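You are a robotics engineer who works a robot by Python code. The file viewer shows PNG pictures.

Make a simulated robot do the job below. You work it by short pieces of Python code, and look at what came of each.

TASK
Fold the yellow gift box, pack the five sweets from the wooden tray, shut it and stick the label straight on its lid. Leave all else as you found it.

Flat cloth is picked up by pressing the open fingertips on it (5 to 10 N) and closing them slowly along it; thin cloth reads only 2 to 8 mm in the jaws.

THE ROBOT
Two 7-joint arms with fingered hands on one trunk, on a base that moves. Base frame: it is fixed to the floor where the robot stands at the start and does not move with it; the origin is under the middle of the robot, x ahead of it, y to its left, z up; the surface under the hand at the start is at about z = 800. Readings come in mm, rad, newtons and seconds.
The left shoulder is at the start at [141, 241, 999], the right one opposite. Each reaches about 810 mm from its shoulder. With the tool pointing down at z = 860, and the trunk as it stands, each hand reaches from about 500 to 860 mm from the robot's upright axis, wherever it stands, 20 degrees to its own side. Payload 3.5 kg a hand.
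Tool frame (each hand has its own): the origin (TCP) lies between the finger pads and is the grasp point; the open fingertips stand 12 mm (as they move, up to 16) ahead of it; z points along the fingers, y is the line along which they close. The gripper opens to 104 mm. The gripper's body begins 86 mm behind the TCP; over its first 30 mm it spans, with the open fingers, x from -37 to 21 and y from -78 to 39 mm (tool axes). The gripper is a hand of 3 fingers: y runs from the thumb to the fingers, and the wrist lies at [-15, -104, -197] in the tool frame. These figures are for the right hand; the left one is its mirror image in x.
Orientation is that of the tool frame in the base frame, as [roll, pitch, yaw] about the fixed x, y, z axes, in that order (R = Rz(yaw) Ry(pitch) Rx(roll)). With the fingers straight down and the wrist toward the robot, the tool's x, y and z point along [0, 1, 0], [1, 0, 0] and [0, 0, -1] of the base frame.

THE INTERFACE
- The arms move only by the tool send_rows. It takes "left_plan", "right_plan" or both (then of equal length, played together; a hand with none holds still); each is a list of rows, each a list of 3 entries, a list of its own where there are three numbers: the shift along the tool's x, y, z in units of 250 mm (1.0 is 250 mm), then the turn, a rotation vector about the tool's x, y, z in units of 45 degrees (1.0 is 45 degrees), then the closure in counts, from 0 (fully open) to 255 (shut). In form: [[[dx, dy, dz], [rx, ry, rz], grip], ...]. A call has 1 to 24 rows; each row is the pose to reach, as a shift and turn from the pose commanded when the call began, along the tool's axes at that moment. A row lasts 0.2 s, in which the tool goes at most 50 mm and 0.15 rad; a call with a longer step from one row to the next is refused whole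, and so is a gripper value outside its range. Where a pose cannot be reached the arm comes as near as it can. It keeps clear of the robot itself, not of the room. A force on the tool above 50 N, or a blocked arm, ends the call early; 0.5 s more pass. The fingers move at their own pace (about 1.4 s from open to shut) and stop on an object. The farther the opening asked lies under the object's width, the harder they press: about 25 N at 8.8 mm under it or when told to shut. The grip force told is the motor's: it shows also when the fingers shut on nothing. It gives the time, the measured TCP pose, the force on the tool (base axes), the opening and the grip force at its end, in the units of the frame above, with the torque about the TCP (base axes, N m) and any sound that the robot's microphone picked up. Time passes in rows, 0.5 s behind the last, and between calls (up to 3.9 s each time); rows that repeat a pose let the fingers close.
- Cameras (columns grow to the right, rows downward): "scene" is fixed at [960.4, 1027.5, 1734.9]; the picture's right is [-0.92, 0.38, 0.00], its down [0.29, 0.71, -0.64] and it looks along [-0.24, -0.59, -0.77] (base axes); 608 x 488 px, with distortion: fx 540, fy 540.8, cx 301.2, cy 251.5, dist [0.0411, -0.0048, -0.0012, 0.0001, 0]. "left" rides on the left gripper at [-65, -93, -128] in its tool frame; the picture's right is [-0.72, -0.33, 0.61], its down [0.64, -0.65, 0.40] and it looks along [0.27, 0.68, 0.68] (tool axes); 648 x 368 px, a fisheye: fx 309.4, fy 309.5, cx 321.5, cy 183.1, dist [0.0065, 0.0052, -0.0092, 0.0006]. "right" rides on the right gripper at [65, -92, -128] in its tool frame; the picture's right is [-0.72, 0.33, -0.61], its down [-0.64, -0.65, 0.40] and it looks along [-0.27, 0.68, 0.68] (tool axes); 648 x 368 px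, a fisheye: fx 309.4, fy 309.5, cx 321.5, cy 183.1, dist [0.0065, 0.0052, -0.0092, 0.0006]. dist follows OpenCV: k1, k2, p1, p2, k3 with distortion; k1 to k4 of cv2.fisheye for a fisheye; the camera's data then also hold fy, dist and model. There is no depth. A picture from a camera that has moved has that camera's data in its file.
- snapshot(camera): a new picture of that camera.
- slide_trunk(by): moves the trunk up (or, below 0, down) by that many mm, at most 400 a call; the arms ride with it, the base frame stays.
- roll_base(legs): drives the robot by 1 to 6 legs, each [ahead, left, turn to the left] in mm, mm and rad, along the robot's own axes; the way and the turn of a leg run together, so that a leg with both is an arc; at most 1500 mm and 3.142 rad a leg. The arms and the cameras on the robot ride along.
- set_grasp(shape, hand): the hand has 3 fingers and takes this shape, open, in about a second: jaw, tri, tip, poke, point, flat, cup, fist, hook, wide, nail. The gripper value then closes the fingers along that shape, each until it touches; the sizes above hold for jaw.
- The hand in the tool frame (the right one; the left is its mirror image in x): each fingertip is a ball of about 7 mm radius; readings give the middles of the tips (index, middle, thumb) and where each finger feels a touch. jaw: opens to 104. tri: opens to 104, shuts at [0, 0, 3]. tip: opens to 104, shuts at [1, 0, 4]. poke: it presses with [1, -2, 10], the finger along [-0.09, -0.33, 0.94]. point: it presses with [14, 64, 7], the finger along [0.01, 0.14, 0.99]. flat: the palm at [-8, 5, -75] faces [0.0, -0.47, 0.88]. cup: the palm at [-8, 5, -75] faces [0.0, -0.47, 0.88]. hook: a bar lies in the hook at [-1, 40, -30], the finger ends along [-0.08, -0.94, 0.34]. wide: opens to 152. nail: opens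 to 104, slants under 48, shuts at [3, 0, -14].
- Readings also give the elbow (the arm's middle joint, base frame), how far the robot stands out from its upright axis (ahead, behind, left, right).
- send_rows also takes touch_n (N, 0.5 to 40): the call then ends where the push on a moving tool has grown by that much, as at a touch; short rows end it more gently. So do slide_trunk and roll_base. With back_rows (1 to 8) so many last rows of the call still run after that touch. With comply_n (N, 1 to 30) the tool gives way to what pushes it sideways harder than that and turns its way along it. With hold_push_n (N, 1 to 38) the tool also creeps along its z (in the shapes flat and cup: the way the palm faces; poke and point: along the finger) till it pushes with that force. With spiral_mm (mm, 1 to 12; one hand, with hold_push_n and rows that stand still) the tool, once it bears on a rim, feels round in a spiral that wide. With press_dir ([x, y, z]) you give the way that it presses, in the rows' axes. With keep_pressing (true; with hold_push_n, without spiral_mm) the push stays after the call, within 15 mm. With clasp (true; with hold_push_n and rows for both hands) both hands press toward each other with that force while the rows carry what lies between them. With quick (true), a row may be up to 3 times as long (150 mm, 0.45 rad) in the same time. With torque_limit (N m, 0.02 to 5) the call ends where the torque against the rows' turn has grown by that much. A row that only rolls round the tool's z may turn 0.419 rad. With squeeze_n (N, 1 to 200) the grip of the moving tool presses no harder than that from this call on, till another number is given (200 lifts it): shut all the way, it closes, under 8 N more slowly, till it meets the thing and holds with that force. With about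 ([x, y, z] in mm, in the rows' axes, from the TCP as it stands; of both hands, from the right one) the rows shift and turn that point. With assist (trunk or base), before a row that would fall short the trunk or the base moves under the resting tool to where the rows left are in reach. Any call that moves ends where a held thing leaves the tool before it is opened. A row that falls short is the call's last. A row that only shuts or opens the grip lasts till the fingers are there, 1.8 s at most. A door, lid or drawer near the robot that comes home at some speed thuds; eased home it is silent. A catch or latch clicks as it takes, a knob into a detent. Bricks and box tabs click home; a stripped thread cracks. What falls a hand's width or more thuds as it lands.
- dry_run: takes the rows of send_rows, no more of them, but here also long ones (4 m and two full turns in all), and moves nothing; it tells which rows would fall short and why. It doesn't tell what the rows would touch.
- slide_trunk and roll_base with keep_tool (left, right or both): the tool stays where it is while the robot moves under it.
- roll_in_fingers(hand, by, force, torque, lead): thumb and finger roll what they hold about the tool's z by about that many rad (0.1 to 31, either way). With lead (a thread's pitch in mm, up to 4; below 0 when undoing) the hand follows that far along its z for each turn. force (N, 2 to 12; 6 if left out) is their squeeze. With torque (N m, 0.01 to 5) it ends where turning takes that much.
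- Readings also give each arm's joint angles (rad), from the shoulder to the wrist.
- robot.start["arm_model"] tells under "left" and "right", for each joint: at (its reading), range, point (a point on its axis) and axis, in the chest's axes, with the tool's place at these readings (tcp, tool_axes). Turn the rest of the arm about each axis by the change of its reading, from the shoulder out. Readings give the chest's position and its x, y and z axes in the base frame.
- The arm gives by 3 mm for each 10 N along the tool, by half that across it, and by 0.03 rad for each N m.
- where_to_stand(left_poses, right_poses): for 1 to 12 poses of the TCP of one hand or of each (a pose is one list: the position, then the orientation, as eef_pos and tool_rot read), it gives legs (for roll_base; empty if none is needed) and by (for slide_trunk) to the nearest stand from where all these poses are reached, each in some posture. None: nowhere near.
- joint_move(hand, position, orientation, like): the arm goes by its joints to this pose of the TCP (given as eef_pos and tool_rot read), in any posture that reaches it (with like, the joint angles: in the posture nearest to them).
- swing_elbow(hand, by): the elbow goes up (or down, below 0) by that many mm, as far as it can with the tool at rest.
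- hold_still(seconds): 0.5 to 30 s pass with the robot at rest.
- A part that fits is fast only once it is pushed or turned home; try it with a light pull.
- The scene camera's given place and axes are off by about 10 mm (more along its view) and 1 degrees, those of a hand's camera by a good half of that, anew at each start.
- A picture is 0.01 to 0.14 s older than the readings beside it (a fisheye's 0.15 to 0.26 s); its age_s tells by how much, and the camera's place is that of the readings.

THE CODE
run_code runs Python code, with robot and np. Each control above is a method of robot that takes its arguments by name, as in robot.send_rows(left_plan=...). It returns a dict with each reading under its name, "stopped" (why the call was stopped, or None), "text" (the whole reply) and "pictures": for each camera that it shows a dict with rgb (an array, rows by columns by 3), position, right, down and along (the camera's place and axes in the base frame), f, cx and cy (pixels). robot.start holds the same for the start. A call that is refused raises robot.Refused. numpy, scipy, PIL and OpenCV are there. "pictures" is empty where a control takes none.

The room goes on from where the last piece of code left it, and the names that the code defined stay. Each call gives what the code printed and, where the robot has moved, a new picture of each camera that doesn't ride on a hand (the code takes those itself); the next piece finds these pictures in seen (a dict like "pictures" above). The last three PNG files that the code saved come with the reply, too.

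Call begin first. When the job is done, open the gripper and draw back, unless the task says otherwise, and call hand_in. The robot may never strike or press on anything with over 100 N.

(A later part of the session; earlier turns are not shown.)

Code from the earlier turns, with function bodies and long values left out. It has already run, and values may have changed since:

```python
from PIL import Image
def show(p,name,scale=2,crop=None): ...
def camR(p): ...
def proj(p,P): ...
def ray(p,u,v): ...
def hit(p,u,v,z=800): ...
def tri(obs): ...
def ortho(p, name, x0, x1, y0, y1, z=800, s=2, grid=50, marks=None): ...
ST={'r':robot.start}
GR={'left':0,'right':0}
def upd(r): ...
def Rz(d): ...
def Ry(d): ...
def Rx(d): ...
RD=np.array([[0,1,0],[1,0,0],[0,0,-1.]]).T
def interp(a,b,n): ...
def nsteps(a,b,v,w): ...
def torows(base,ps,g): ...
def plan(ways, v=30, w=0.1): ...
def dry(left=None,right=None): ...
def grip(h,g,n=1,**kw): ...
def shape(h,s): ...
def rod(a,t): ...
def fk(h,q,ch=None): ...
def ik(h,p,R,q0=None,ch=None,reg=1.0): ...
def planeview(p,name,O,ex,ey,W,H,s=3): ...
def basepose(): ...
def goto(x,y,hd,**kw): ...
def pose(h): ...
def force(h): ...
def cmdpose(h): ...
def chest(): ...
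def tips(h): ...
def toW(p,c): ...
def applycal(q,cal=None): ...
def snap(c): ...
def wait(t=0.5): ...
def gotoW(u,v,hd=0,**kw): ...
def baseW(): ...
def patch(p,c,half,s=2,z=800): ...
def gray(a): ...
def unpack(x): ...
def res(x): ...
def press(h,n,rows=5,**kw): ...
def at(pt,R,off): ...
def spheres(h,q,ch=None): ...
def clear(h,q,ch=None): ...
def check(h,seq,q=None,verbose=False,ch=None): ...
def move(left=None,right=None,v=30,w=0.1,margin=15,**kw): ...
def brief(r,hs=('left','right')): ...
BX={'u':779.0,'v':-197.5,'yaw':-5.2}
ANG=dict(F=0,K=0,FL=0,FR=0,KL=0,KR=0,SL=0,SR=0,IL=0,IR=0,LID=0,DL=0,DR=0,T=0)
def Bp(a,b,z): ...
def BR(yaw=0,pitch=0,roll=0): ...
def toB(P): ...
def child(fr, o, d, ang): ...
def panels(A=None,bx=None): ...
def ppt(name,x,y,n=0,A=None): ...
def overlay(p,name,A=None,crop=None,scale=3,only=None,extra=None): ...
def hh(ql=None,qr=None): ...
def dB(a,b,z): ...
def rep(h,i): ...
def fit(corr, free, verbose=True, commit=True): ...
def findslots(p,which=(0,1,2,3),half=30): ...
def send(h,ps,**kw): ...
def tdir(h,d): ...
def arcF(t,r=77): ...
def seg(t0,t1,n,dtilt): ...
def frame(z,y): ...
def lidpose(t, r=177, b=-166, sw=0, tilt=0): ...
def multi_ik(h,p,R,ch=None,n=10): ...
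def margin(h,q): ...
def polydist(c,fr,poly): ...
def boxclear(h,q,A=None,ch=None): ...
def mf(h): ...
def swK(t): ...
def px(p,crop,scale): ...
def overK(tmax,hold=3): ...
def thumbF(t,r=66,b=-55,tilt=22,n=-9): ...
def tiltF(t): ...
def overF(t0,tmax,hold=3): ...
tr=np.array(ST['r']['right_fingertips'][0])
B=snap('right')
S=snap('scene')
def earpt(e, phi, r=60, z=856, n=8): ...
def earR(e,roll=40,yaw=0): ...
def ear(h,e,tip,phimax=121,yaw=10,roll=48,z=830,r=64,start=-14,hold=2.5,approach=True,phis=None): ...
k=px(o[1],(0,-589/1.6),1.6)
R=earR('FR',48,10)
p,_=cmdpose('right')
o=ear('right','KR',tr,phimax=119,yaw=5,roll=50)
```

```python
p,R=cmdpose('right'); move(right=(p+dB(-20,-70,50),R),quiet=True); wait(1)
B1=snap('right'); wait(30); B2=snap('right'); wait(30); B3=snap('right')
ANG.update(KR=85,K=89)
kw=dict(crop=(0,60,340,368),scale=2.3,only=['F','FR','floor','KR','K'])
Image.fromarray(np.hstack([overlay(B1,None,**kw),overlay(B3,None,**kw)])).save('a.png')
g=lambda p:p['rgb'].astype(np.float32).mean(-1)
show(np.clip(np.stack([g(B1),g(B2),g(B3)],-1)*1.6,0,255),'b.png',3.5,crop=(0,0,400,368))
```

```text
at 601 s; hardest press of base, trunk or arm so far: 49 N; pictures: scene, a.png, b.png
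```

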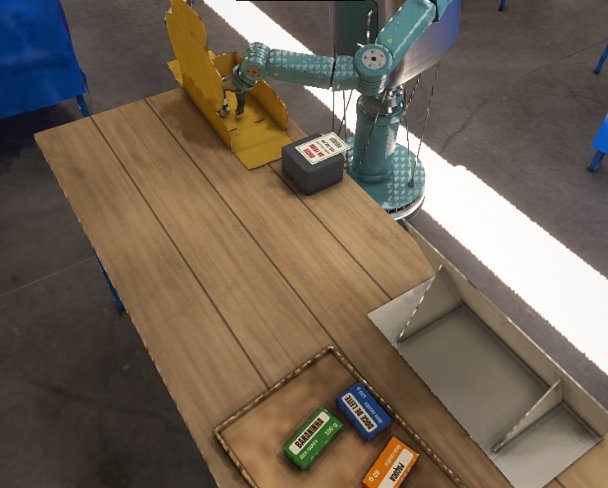

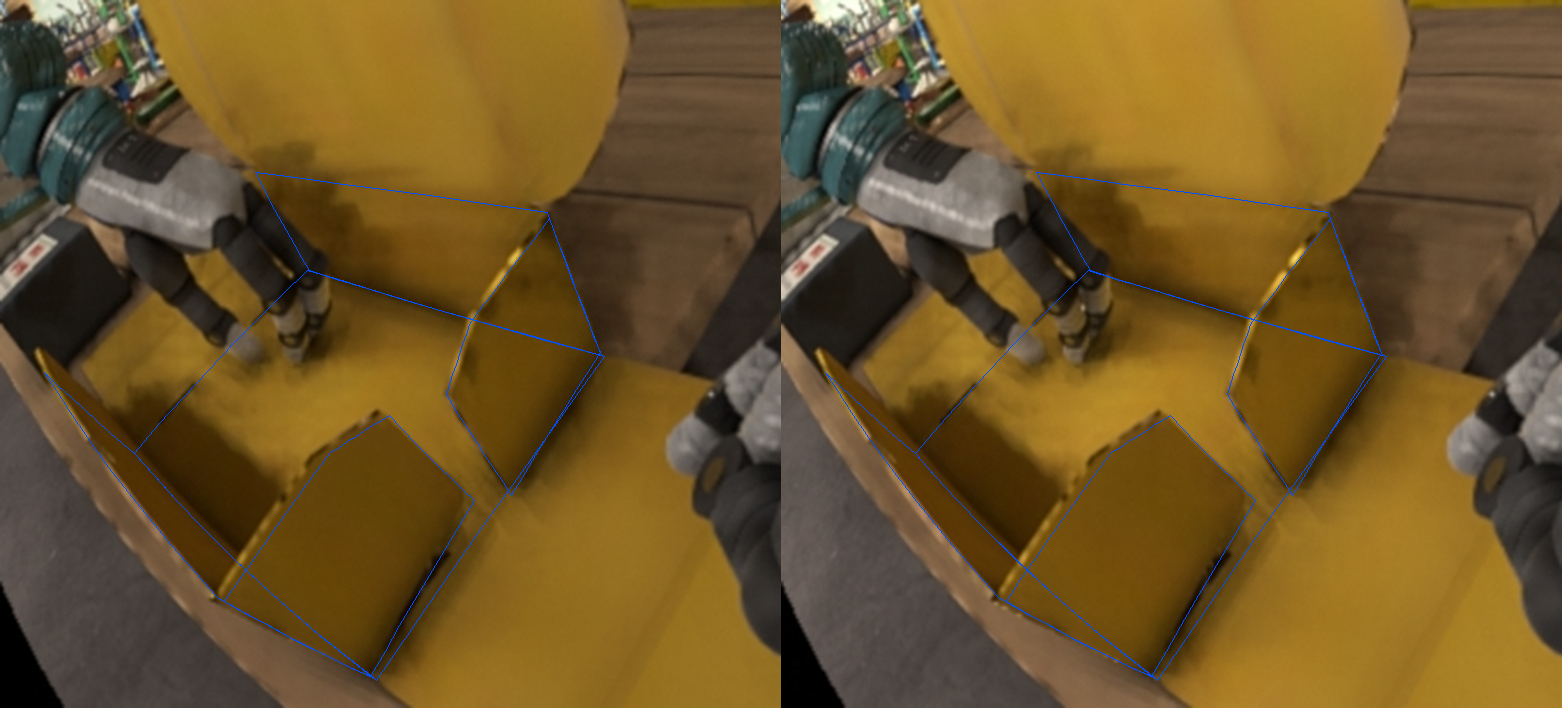

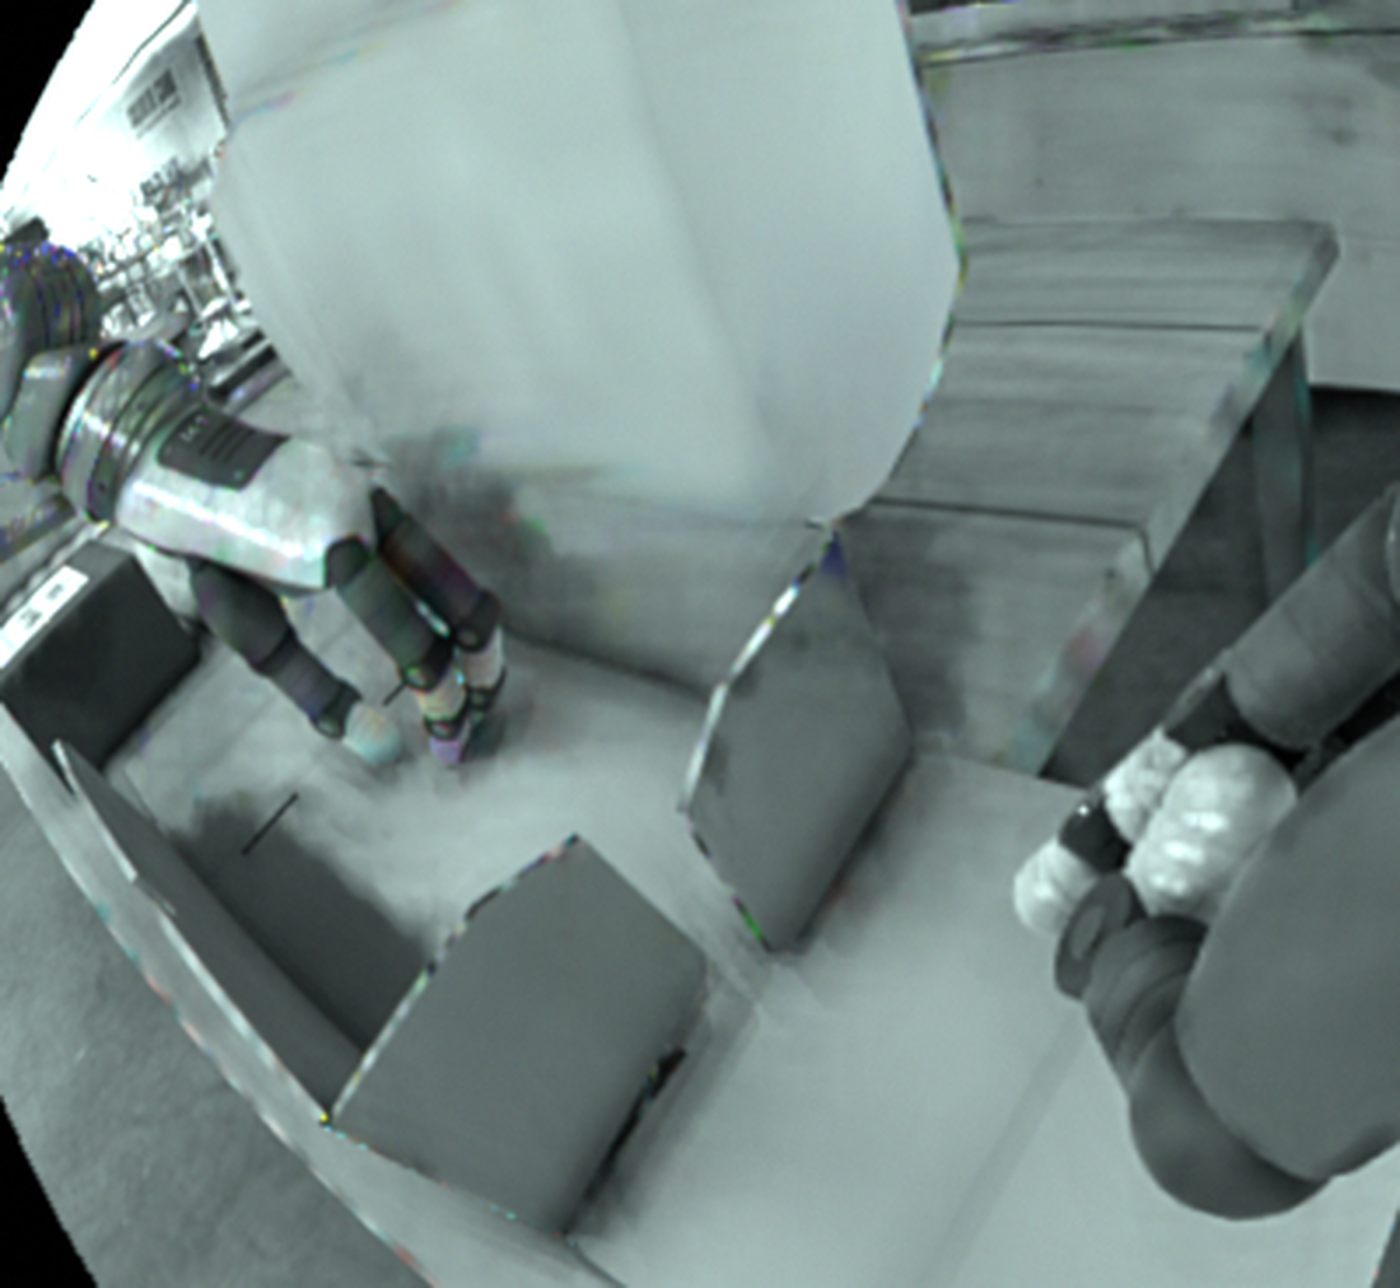

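```python
Rr=BR(15,28)
move(right=[at(Bp(-90,-230,900),Rr,tr),at(Bp(-125,-130,890),Rr,tr),at(Bp(-115,-80,862),Rr,tr)],v=25,quiet=True)
r=move(right=at(Bp(-86,-80,862),Rr,tr),v=3,touch_n=5,quiet=True); rep('right',0); wait(1)
move(right=[at(Bp(-115,-80,865),Rr,tr),at(Bp(-125,-120,900),Rr,tr),at(Bp(-40,-240,930),BR(30,10,20),tr)],v=20,quiet=True); wait(1)
B=snap('right'); overlay(B,'right.png',scale=2.4,A={'F':90},only=['F','FR','FL','floor','KR','K','KL','SR','IR'])
```

```text
!! fell short ['right'] [array([   8.5, -107. ,   32.3])]
time: 603.9
left_eef_pos: [656.2, -233.5, 815.0]
left_tool_rot: [3.135, -0.004, 0.67]
left_contact_force: [0.6, 1.0, 24.9]
left_still pressing with: 25
left_ft_torque: [0.34, 0.43, -0.04]
left_finger_gap: 22.5
left_grasp_force: 0.1
left_shape: jaw
left_fingertips: [[-6.5, 18.6, 4.7], [11.4, 18.0, 4.3], [0.1, -18.1, 2.8]]
left_touch: [[-9.3, 19.4, 12.0], -, [-3.9, -21.7, 12.7]]
left_joint angles: [1.393, 0.435, -1.19, 1.246, 1.408, -1.033, -0.421]
left_elbow: [350.5, -20.6, 1003.8]
right_eef_pos: [571.5, -500.8, 896.0]
right_tool_rot: [2.649, 0.002, 1.983]
right_contact_force: [0.3, -0.2, -0.1]
tip [ -94.2 -130.   874.6] F [-0.  -0.9  0.4] touch0 [ -88.6 -124.5  878.2]
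!! fell short ['right'] [array([-81.4, 129.4, -34.9])]
time: 612.0
left_eef_pos: [656.0, -232.2, 812.5]
left_tool_rot: [3.123, -0.009, 0.671]
left_contact_force: [3.2, 3.1, 21.0]
left_still pressing with: 25
left_ft_torque: [-0.33, -0.1, 0.06]
left_finger_gap: 19.7
left_grasp_force: 0.0
left_shape: jaw
left_fingertips: [[-5.7, 14.1, 3.4], [10.9, 16.9, 2.7], [-6.0, -7.2, -0.3]]
left_touch: [[-9.5, 13.9, 11.5], [7.0, 13.6, 10.7], -]
left_joint angles: [1.384, 0.442, -1.185, 1.251, 1.41, -1.018, -0.426]
left_elbow: [351.3, -18.3, 1000.5]
right_eef_pos: [541.2, -431.1, 896.5]
right_tool_rot: [2.66, -0.003, 1.986]
right_contact_force: [0.1, -0.5, 0.8]
at 613 s; hardest press of base, trunk or arm so far: 49 N; pictures: scene, right.png
```

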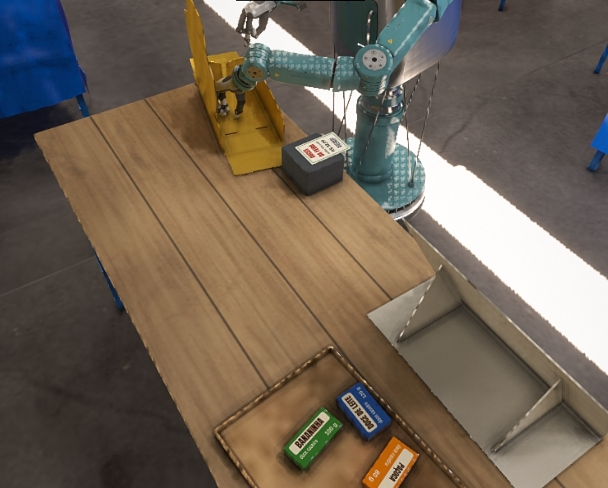

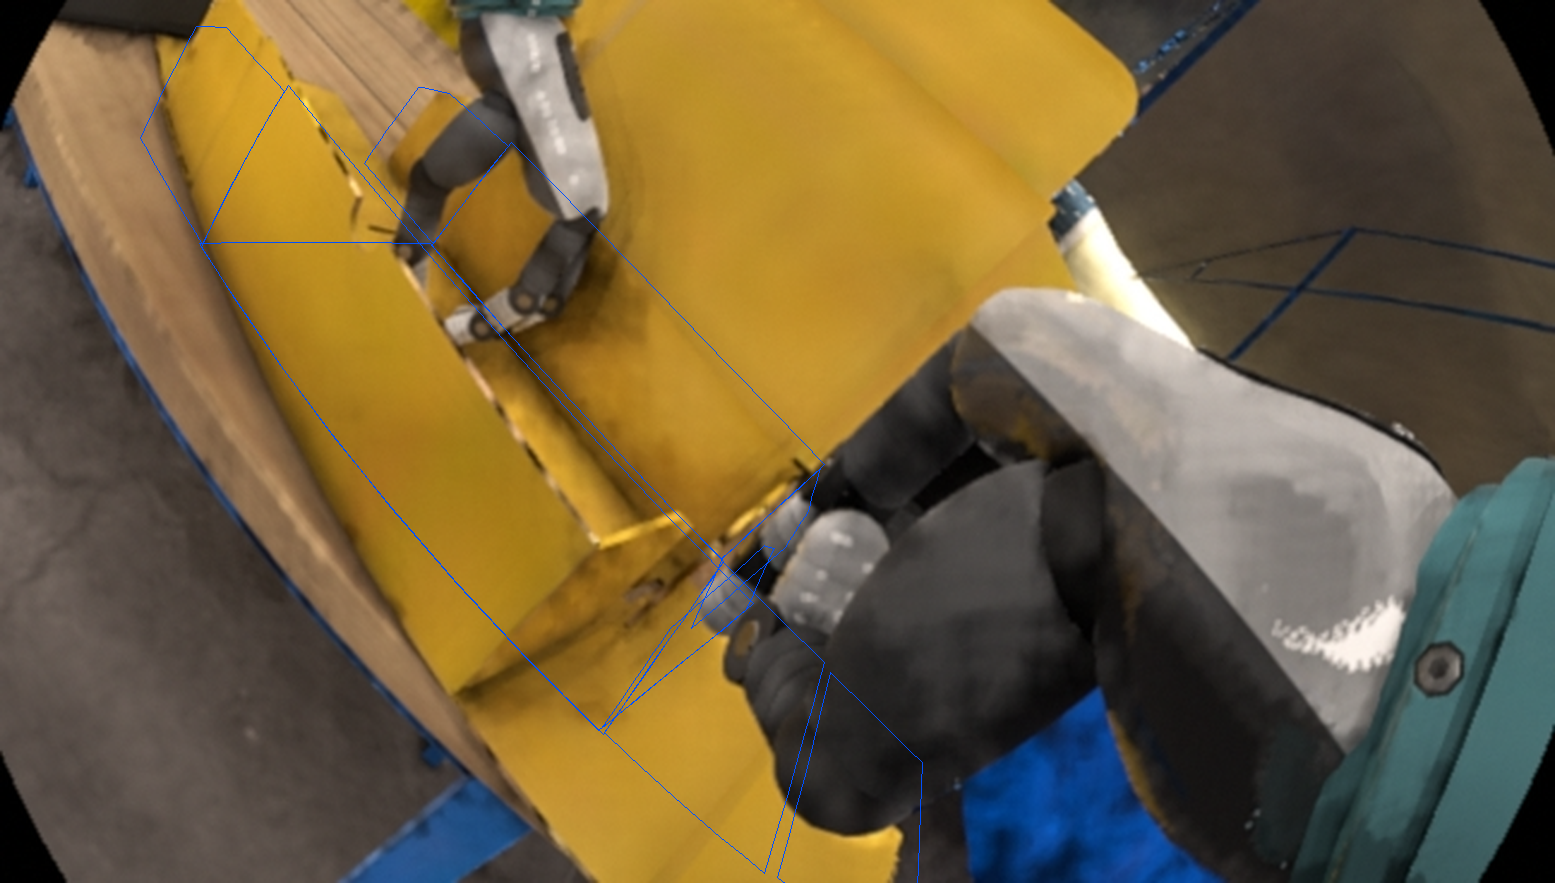

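```python
print(ST['r']['text'])
def _move(left=None,right=None,v=30,w=0.1,grip=None,quiet=False,settle=0,tol=10,**kw):
    ways={h:(t if isinstance(t,list) else [t]) for h,t in (('left',left),('right',right)) if t is not None}
    if grip: GR.update(grip)
    seq=plan(ways,v,w)
    for h in seq: seq[h]+= [seq[h][-1]]*settle
    base={h:cmdpose(h) for h in seq}; N=len(next(iter(seq.values())))
    for i in range(0,N,24):
        args={h+'_plan':torows(base[h],seq[h][i:i+24],GR[h]) for h in seq}
        d=robot.dry_run(**args)
        if 'every row is in reach' not in d['text']: raise RuntimeError('dry: '+d['text'])
        r=upd(robot.send_rows(**args,**kw))
        if r['stopped']:
            if 'as much as was asked' not in r['stopped']: brief(r,tuple(seq)); raise RuntimeError(r['stopped'])
            break
        base={h:seq[h][min(i+23,N-1)] for h in seq}
        bad=[h for h in seq if np.linalg.norm(cmdpose(h)[0]-base[h][0])>tol and 'hold_push_n' not in kw]
        if bad: brief(r,tuple(seq)); raise RuntimeError('fell short %s'%[np.round(cmdpose(h)[0]-base[h][0],1) for h in bad])
    if not quiet: brief(r,tuple(seq))
    return r
S=snap('scene'); A=snap('left'); show(A,'left.png',2.2); show(S,'a.png',6,crop=(150,0,330,190))
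```

```text
time: 613.0
left_eef_pos: [656.6, -234.8, 814.5]
left_tool_rot: [3.121, -0.005, 0.672]
left_contact_force: [-0.6, -0.6, 26.0]
left_mean force: [1.53, 1.38, 24.56]
left_still pressing with: 25
left_ft_torque: [-0.07, 0.1, 0.03]
left_finger_gap: 22.9
left_grasp_force: 0.1
left_shape: jaw
left_fingertips: [[-6.1, 17.1, 4.5], [10.8, 18.6, 4.2], [0.5, -16.0, 2.8]]
left_touch: [[-9.9, 18.3, 12.0], [7.2, 15.7, 12.5], [-2.9, -19.5, 10.9]]
left_joint angles: [1.384, 0.438, -1.183, 1.251, 1.412, -1.018, -0.422]
left_elbow: [349.8, -16.9, 1000.0]
right_eef_pos: [540.7, -431.3, 896.3]
right_tool_rot: [2.66, -0.003, 1.986]
right_contact_force: [-0.6, 0.2, -0.2]
right_mean force: [-0.1, 0.05, -0.07]
right_ft_torque: [0.0, 0.05, 0.01]
right_finger_gap: 0.1
right_grasp_force: 0.0
right_shape: poke
right_fingertips: [[1.8, -0.4, 3.2], [-9.1, -3.7, -47.0], [5.8, -3.0, -41.3]]
right_joint angles: [0.686, 0.548, -0.836, 2.51, -0.049, -1.531, 0.836]
right_elbow: [357.6, -754.1, 874.7]
trunk travel left (down, up): [-202.0, 552.0]
robot x, y, heading: [54.8, -426.8, 0.189]
stands out: [670.0, 240.0, 420.0, 453.0]
chest position: [130.8, -409.6, 1108.8]
chest axes: [[0.9595, 0.1797, -0.2169], [-0.184, 0.9829, 0.0004], [0.2132, 0.0396, 0.9762]]
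hardest press of base, trunk or arm so far: 49 N
stops so far: 1
at 613 s; hardest press of base, trunk or arm so far: 49 N; pictures: left.png, a.png
```

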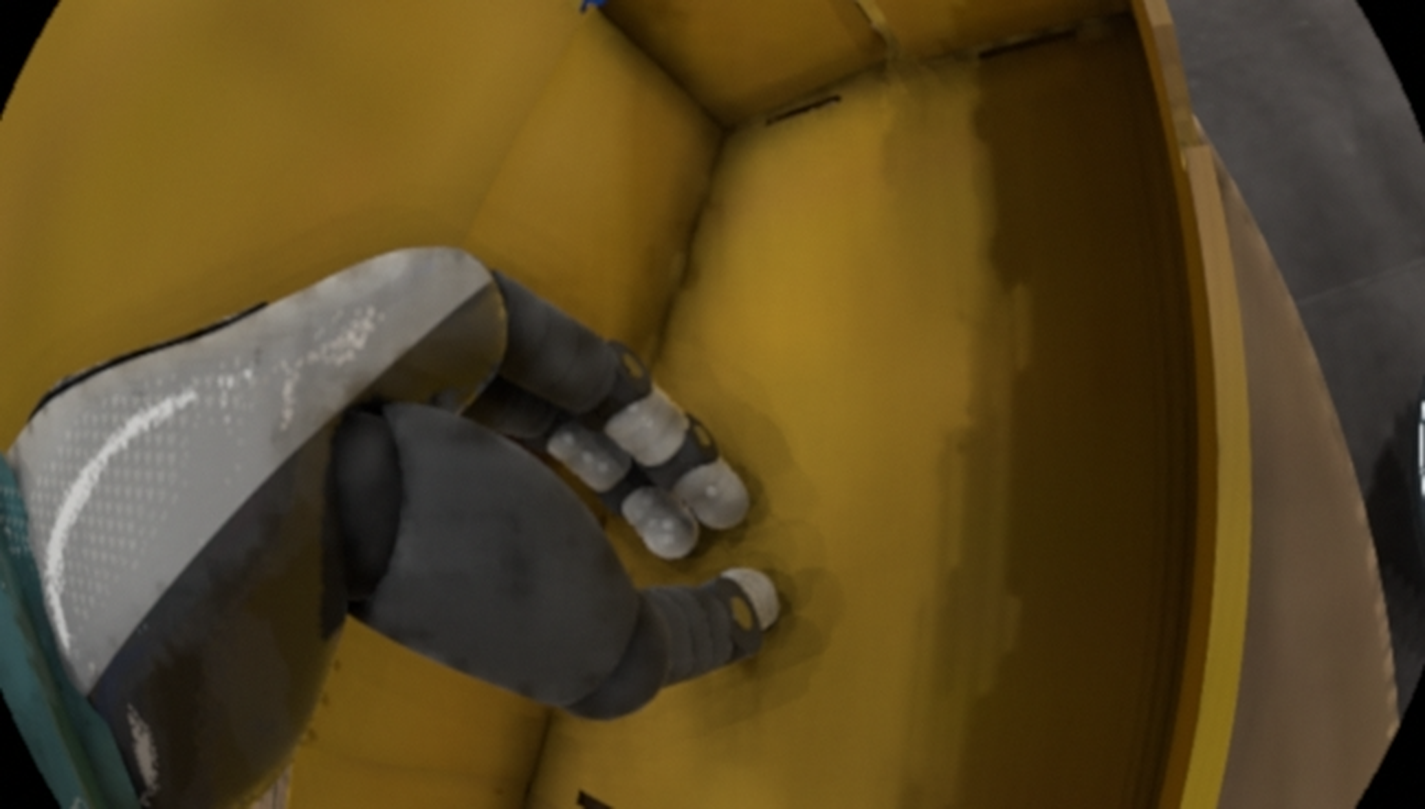

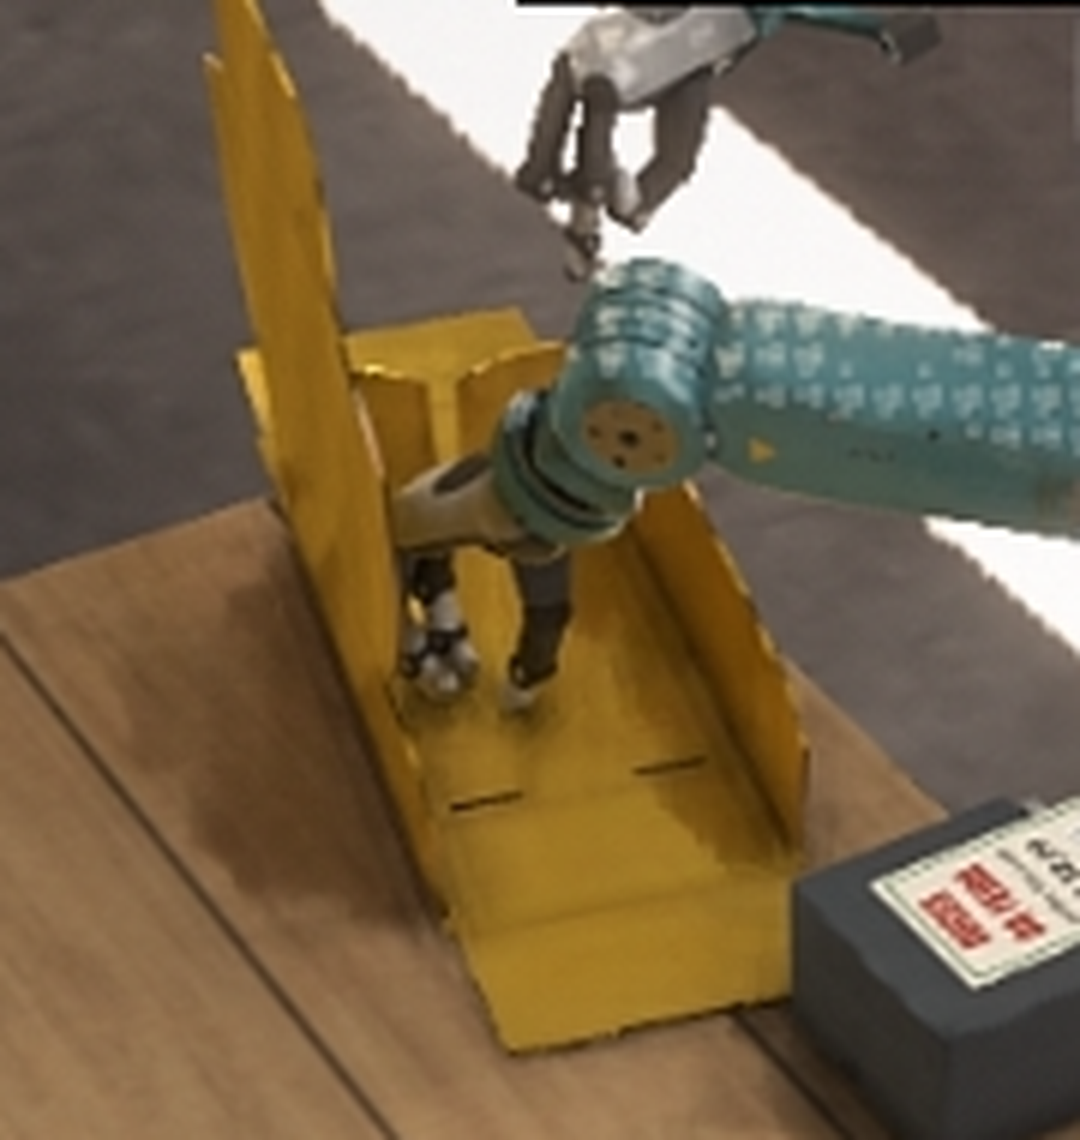

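```python
k=px(S,(150,0),6); ka=px(A,(0,0),2.2)
fit([k('floor',43.5,119,487,802),k('floor',-43.5,119,670,767),ka('floor',43.5,-119,803,110),ka('floor',-43.5,-119,1027,43)],['u','v','yaw'])
p,R=cmdpose('right'); move(right=[(p+[15,-10,40],R),(np.array([600,-600,950.]),BR(35,10,15))],v=20); wait()
B=snap('right'); overlay(B,'right.png',scale=2.4,A={'F':90}); overlay(snap('scene'),'a.png',crop=(150,0,330,190),scale=6,A={'F':90})
```

```text
{'u': np.float64(570.5), 'v': np.float64(-386.2), 'yaw': np.float64(-12.9)} res [0.2 0.5 0.3 0.1]
t=615.6 stopped=None
 r p=[ 600.9 -600.3  952.7] z=[0.06, 0.3, -0.95] y=[0.91, 0.37, 0.17] F=[ 1.1  0.3 -0.5] gap=0.1 gf=0.1 elb=[ 298. -820.  957.]
  left_still pressing with: 25
  left_touch: [[-10.0, 17.4, 11.9], [6.2, 16.2, 11.6], [-2.6, -23.1, 10.9]]
at 616 s; hardest press of base, trunk or arm so far: 49 N; pictures: scene, right.png, a.png
```

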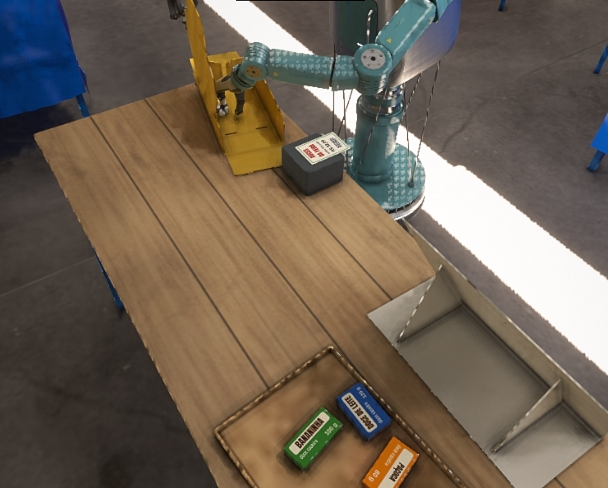

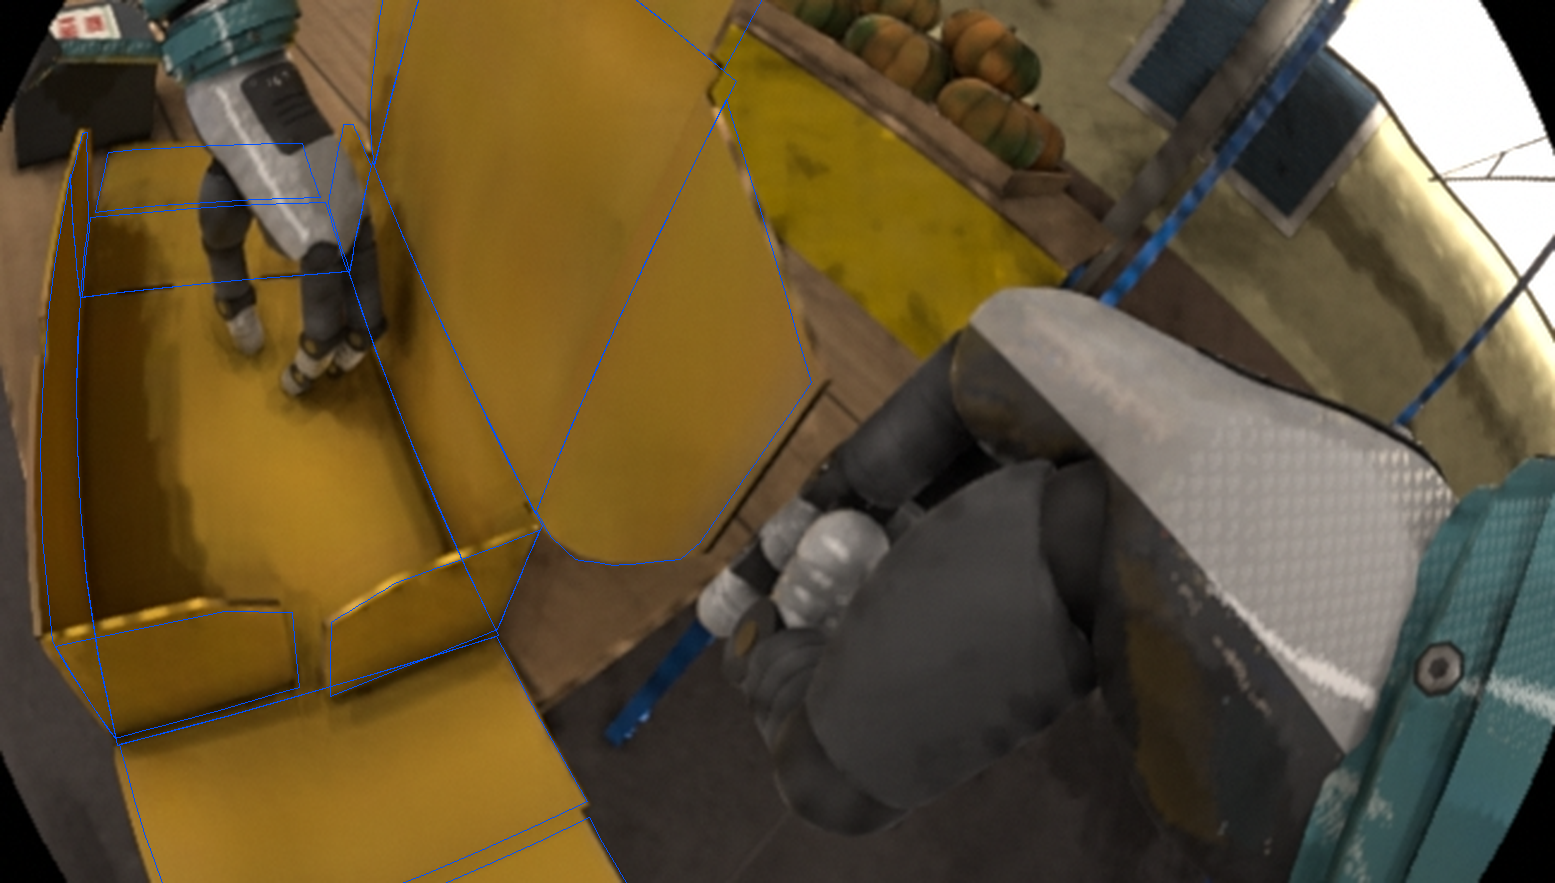

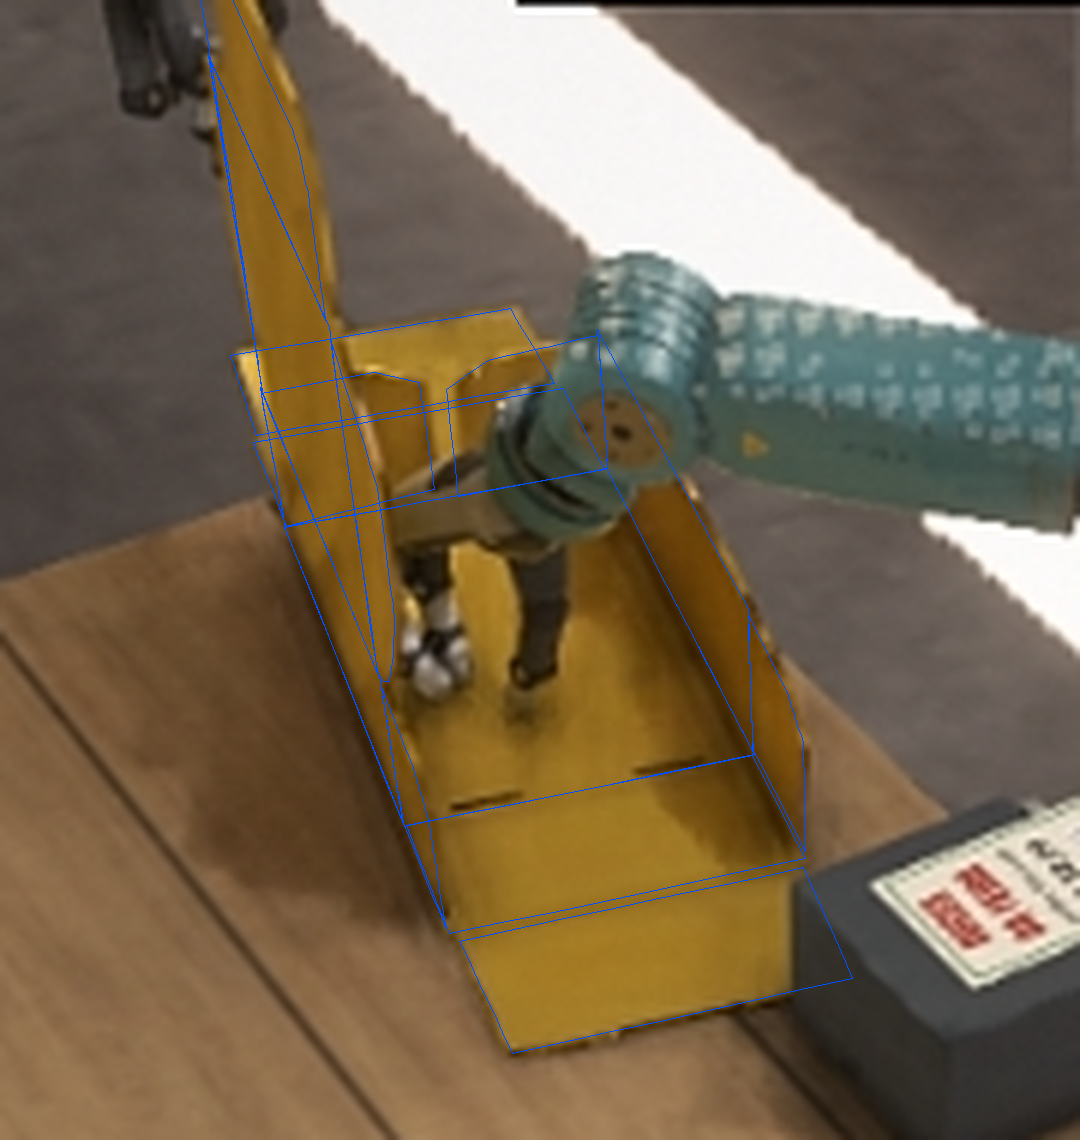

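```python
kb=px(B,(0,0),2.4); S=snap('scene'); k=px(S,(150,0),6)
fit([kb('DR',66,130,814,380),kb('DR',66,77,692,553),kb('DR',0,156,712,95),kb('K',77,-122,538,524),k('DR',66,130,210,57),kb('KR',78,60,329,620),kb('FR',78,-60,279,603),kb('F',77,122,40,634),kb('FL',78,60,82,131)],['K','LID','DR','KR','FR','F'])
for o,t in((14,5),(30,16),(46,37),(64,67),(66,130)): print(toB(ppt('DR',o,t)))
print(toB(ppt('LID',80,-116)))
```

```text
{'K': np.float64(89.7), 'LID': np.float64(1.3), 'DR': np.float64(5.7), 'KR': np.float64(85.5), 'FR': np.float64(91.3), 'F': np.float64(86.5)} res [3.1 4.6 0.9 1.1 0.7 0.5 0.1 4.3 1. ]
[  82.  -130.4  883. ]
[  80.2 -146.4  893.9]
[  78.3 -162.3  914.9]
[  76.  -180.2  944.9]
[  74.8 -182.2 1007.9]
[  82.1 -116.   958. ]
at 616 s; hardest press of base, trunk or arm so far: 49 N; pictures: none, as the robot has not moved
```

```python
Rr=BR(20,25)
move(right=[at(Bp(30,-130,990),Rr,tr),at(Bp(65,-100,1000),Rr,tr)],v=20,quiet=True)
r=move(right=at(Bp(108,-100,1000),Rr,tr),v=5,quiet=True); rep('right',0); wait(1)
move(right=[at(Bp(50,-105,1000),Rr,tr),(np.array([600,-600,950.]),BR(35,10,15))],v=15,quiet=True); wait()
B=snap('right'); overlay(B,'right.png',scale=2.4,A={'K':86},only=['K','LID','DR','KR','FR','F'])
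shape('right','nail'); grip('right',115); th=np.array(ST['r']['right_fingertips'][2])
def sideR(sd,tilt,yaw=90): return BR(-sd*yaw,tilt)      # sd=-1 right side, +1 left side
def SZ(sd,s,z,a=0): return Bp(a,sd*(124+s),z)
def phaseA(t,psi=None):
    # thumb tip centre in (s,z)
    if psi is None:
        t_=np.radians(t); return 146*np.cos(t_)+9*np.sin(t_), 801+146*np.sin(t_)-9*np.cos(t_)
    q=np.radians(psi); return -3-62*np.sin(q)+8*np.cos(q), 882+62*np.cos(q)+8*np.sin(q)
PA=[(phaseA(t),24) for t in (0,15,30,45,60,75,88)]+[(phaseA(0,ps),tl_) for ps,tl_ in((20,22),(40,18),(60,13),(80,8),(95,3),(108,0))]
for yaw in (90,75):
  for a in(-20,):
    seq=plan({'right':[at(SZ(-1,185,880,a),sideR(-1,24,yaw),th),at(SZ(-1,185,786,a),sideR(-1,24,yaw),th)]})['right']; w,e,q=check('right',seq,verbose=True)
    for (s,z),tl_ in PA:
        q,e1,_=ik('right',*at(SZ(-1,s,z,a),sideR(-1,tl_,yaw),th),q); print(round(s),round(z),round(e1),round(margin('right',q),2),boxclear('right',q,{'SR':-80}),hh(qr=q)[0].round(),end=' | ')
    print()
```

```text
tip [108.7 -99.3 999.2] F [-0.4 -0.3  0.9]
right clear 135 palm/table err 0.0 q [0.58, 0.65, -0.18, 1.57, 1.67, -1.37, -1.17] elbow [ 190.5 -846.2  886.8]
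146 792 0 0.68 (124, 'palm/DR') 287.0 | 143 830 0 0.65 (112, 'palm/DR') 282.0 | 131 866 0 0.62 (99, 'palm/DR') 273.0 | 110 898 0 0.61 (84, 'palm/DR') 257.0 | 81 923 0 0.61 (69, 'palm/DR') 236.0 | 46 940 0 0.62 (62, 'palm/DR') 210.0 | 14 947 0 0.63 (62, 'palm/DR') 185.0 | -17 943 0 0.65 (56, 'wrist/DR') 154.0 | -37 935 0 0.63 (51, 'wrist/DR') 128.0 | -53 920 0 0.62 (46, 'wrist/DR') 101.0 | -63 901 0 0.58 (44, 'wrist/DR') 75.0 | -65 885 0 0.55 (41, 'fore/T') 58.0 | -64 870 0 0.54 (39, 'fore/T') 48.0 | 
right clear 133 palm/table err 0.0 q [0.44, 0.7, -0.15, 1.74, 1.56, -1.12, -0.94] elbow [ 158.4 -857.9  882.4]
146 792 0 0.74 (127, 'palm/DR') 286.0 | 143 830 0 0.68 (115, 'palm/DR') 282.0 | 131 866 0 0.63 (103, 'palm/DR') 272.0 | 110 898 0 0.6 (89, 'palm/DR') 257.0 | 81 923 0 0.59 (74, 'palm/DR') 236.0 | 46 940 0 0.61 (68, 'palm/DR') 210.0 | 14 947 0 0.65 (69, 'palm/DR') 185.0 | -17 943 0 0.7 (69, 'palm/DR') 154.0 | -37 935 0 0.69 (68, 'palm/DR') 128.0 | -53 920 0 0.64 (63, 'wrist/DR') 101.0 | -63 901 0 0.59 (58, 'wrist/DR') 75.0 | -65 885 0 0.56 (55, 'wrist/LID') 58.0 | -64 870 0 0.55 (54, 'wrist/LID') 48.0 |
at 628 s; hardest press of base, trunk or arm so far: 49 N; pictures: scene, right.png
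```

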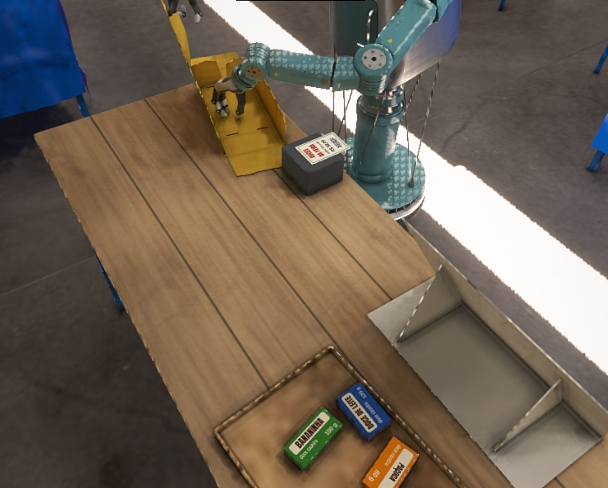

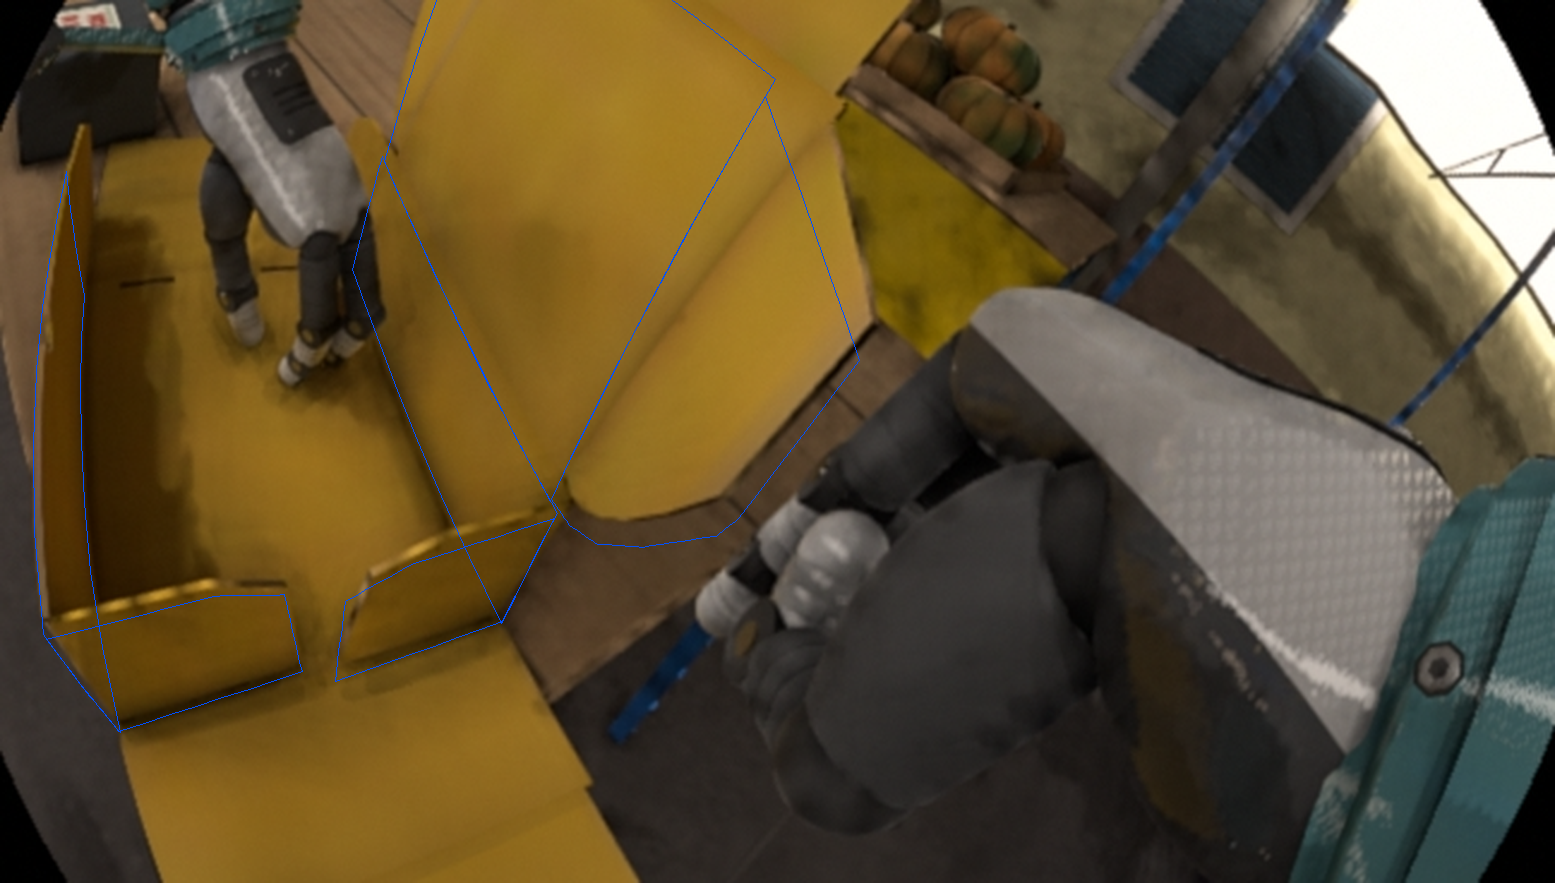

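```python
ANG.update(K=80)
p,R=cmdpose('left'); print(toB(p)); move(left=(p+[0,0,15],R),quiet=True)
Rl=BR(-62); move(left=(Bp(8,76,828),Rl),quiet=True)
r=move(left=(Bp(8,76,800),Rl),v=3,touch_n=3,quiet=True); r=press('left',28,8,keep_pressing=True); brief(r,['left'])
A=snap('left'); fit(findslots(snap('scene'),(0,1))+findslots(A,(2,3),half=25),['u','v','yaw'])
grip('right',125); th=np.array(ST['r']['right_fingertips'][2]); aa=-20; yw=78
move(right=[at(SZ(-1,190,900,aa),sideR(-1,26,yw),th),at(SZ(-1,190,783,aa),sideR(-1,26,yw),th)],v=25,quiet=True)
move(right=at(SZ(-1,150,785,aa),sideR(-1,26,yw),th),v=8,quiet=True); rep('right',2)
tp=0
for t in (10,25,40,58,75):
    move(right=[at(SZ(-1,*phaseA(x),aa),sideR(-1,25,yw),th) for x in np.linspace(tp,t,3)[1:]],v=8,quiet=True); tp=t; print(t,end=' '); rep('right',2)
wait(); B=snap('right'); overlay(B,'right.png',scale=2.2,A={'SR':68,'IR':16},only=['SR','IR','FR','KR','F','K']); overlay(snap('left'),'left.png',scale=2.2,A={'SR':68,'IR':16},only=['SR','IR','FR','KR','F','K'])
```

```text
[ 23.9  48.5 807.7]
t=634.4 stopped=None
 l p=[ 594.7 -314.7  814.5] z=[-0.0, 0.0, -1.0] y=[0.26, -0.96, -0.0] F=[-2.4  4.9 28.2] gap=22.2 gf=0.0 elb=[ 341.  -76. 1002.]
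  left_mean force: [-2.25, 2.4, 23.33]
  left_still pressing with: 28
  left_touch: [[-9.7, 18.6, 11.9], None, [-3.7, -22.9, 12.5]]
{'u': np.float64(571.8), 'v': np.float64(-380.3), 'yaw': np.float64(-12.5)} res [0.5 0.3 0.5]
tip [ -19.7 -275.   786.2] F [ 0.8  0.4 -0.8]
10 tip [ -22.  -274.7  817.5] F [ 0.5  0.  -1.6] touch2 [ -22.5 -272.6  824.6]
25 tip [ -19.2 -264.2  854.2] F [ 0.2  0.2 -1.3] touch2 [ -20.3 -259.5  859.9]
40 tip [ -18.9 -244.9  886.8] F [ 1.  -0.7 -0.2] touch2 [ -20.1 -240.6  890.5]
58 tip [ -21.1 -209.8  919.3] F [-0.8 -0.6 -0.7] touch2 [ -20.3 -203.4  921.7]
75 tip [ -21.5 -177.   939.4] F [-0.4 -1.5 -0.5] touch2 [ -22.8 -169.9  940.8]
at 649 s; hardest press of base, trunk or arm so far: 49 N; pictures: scene, right.png, left.png
```

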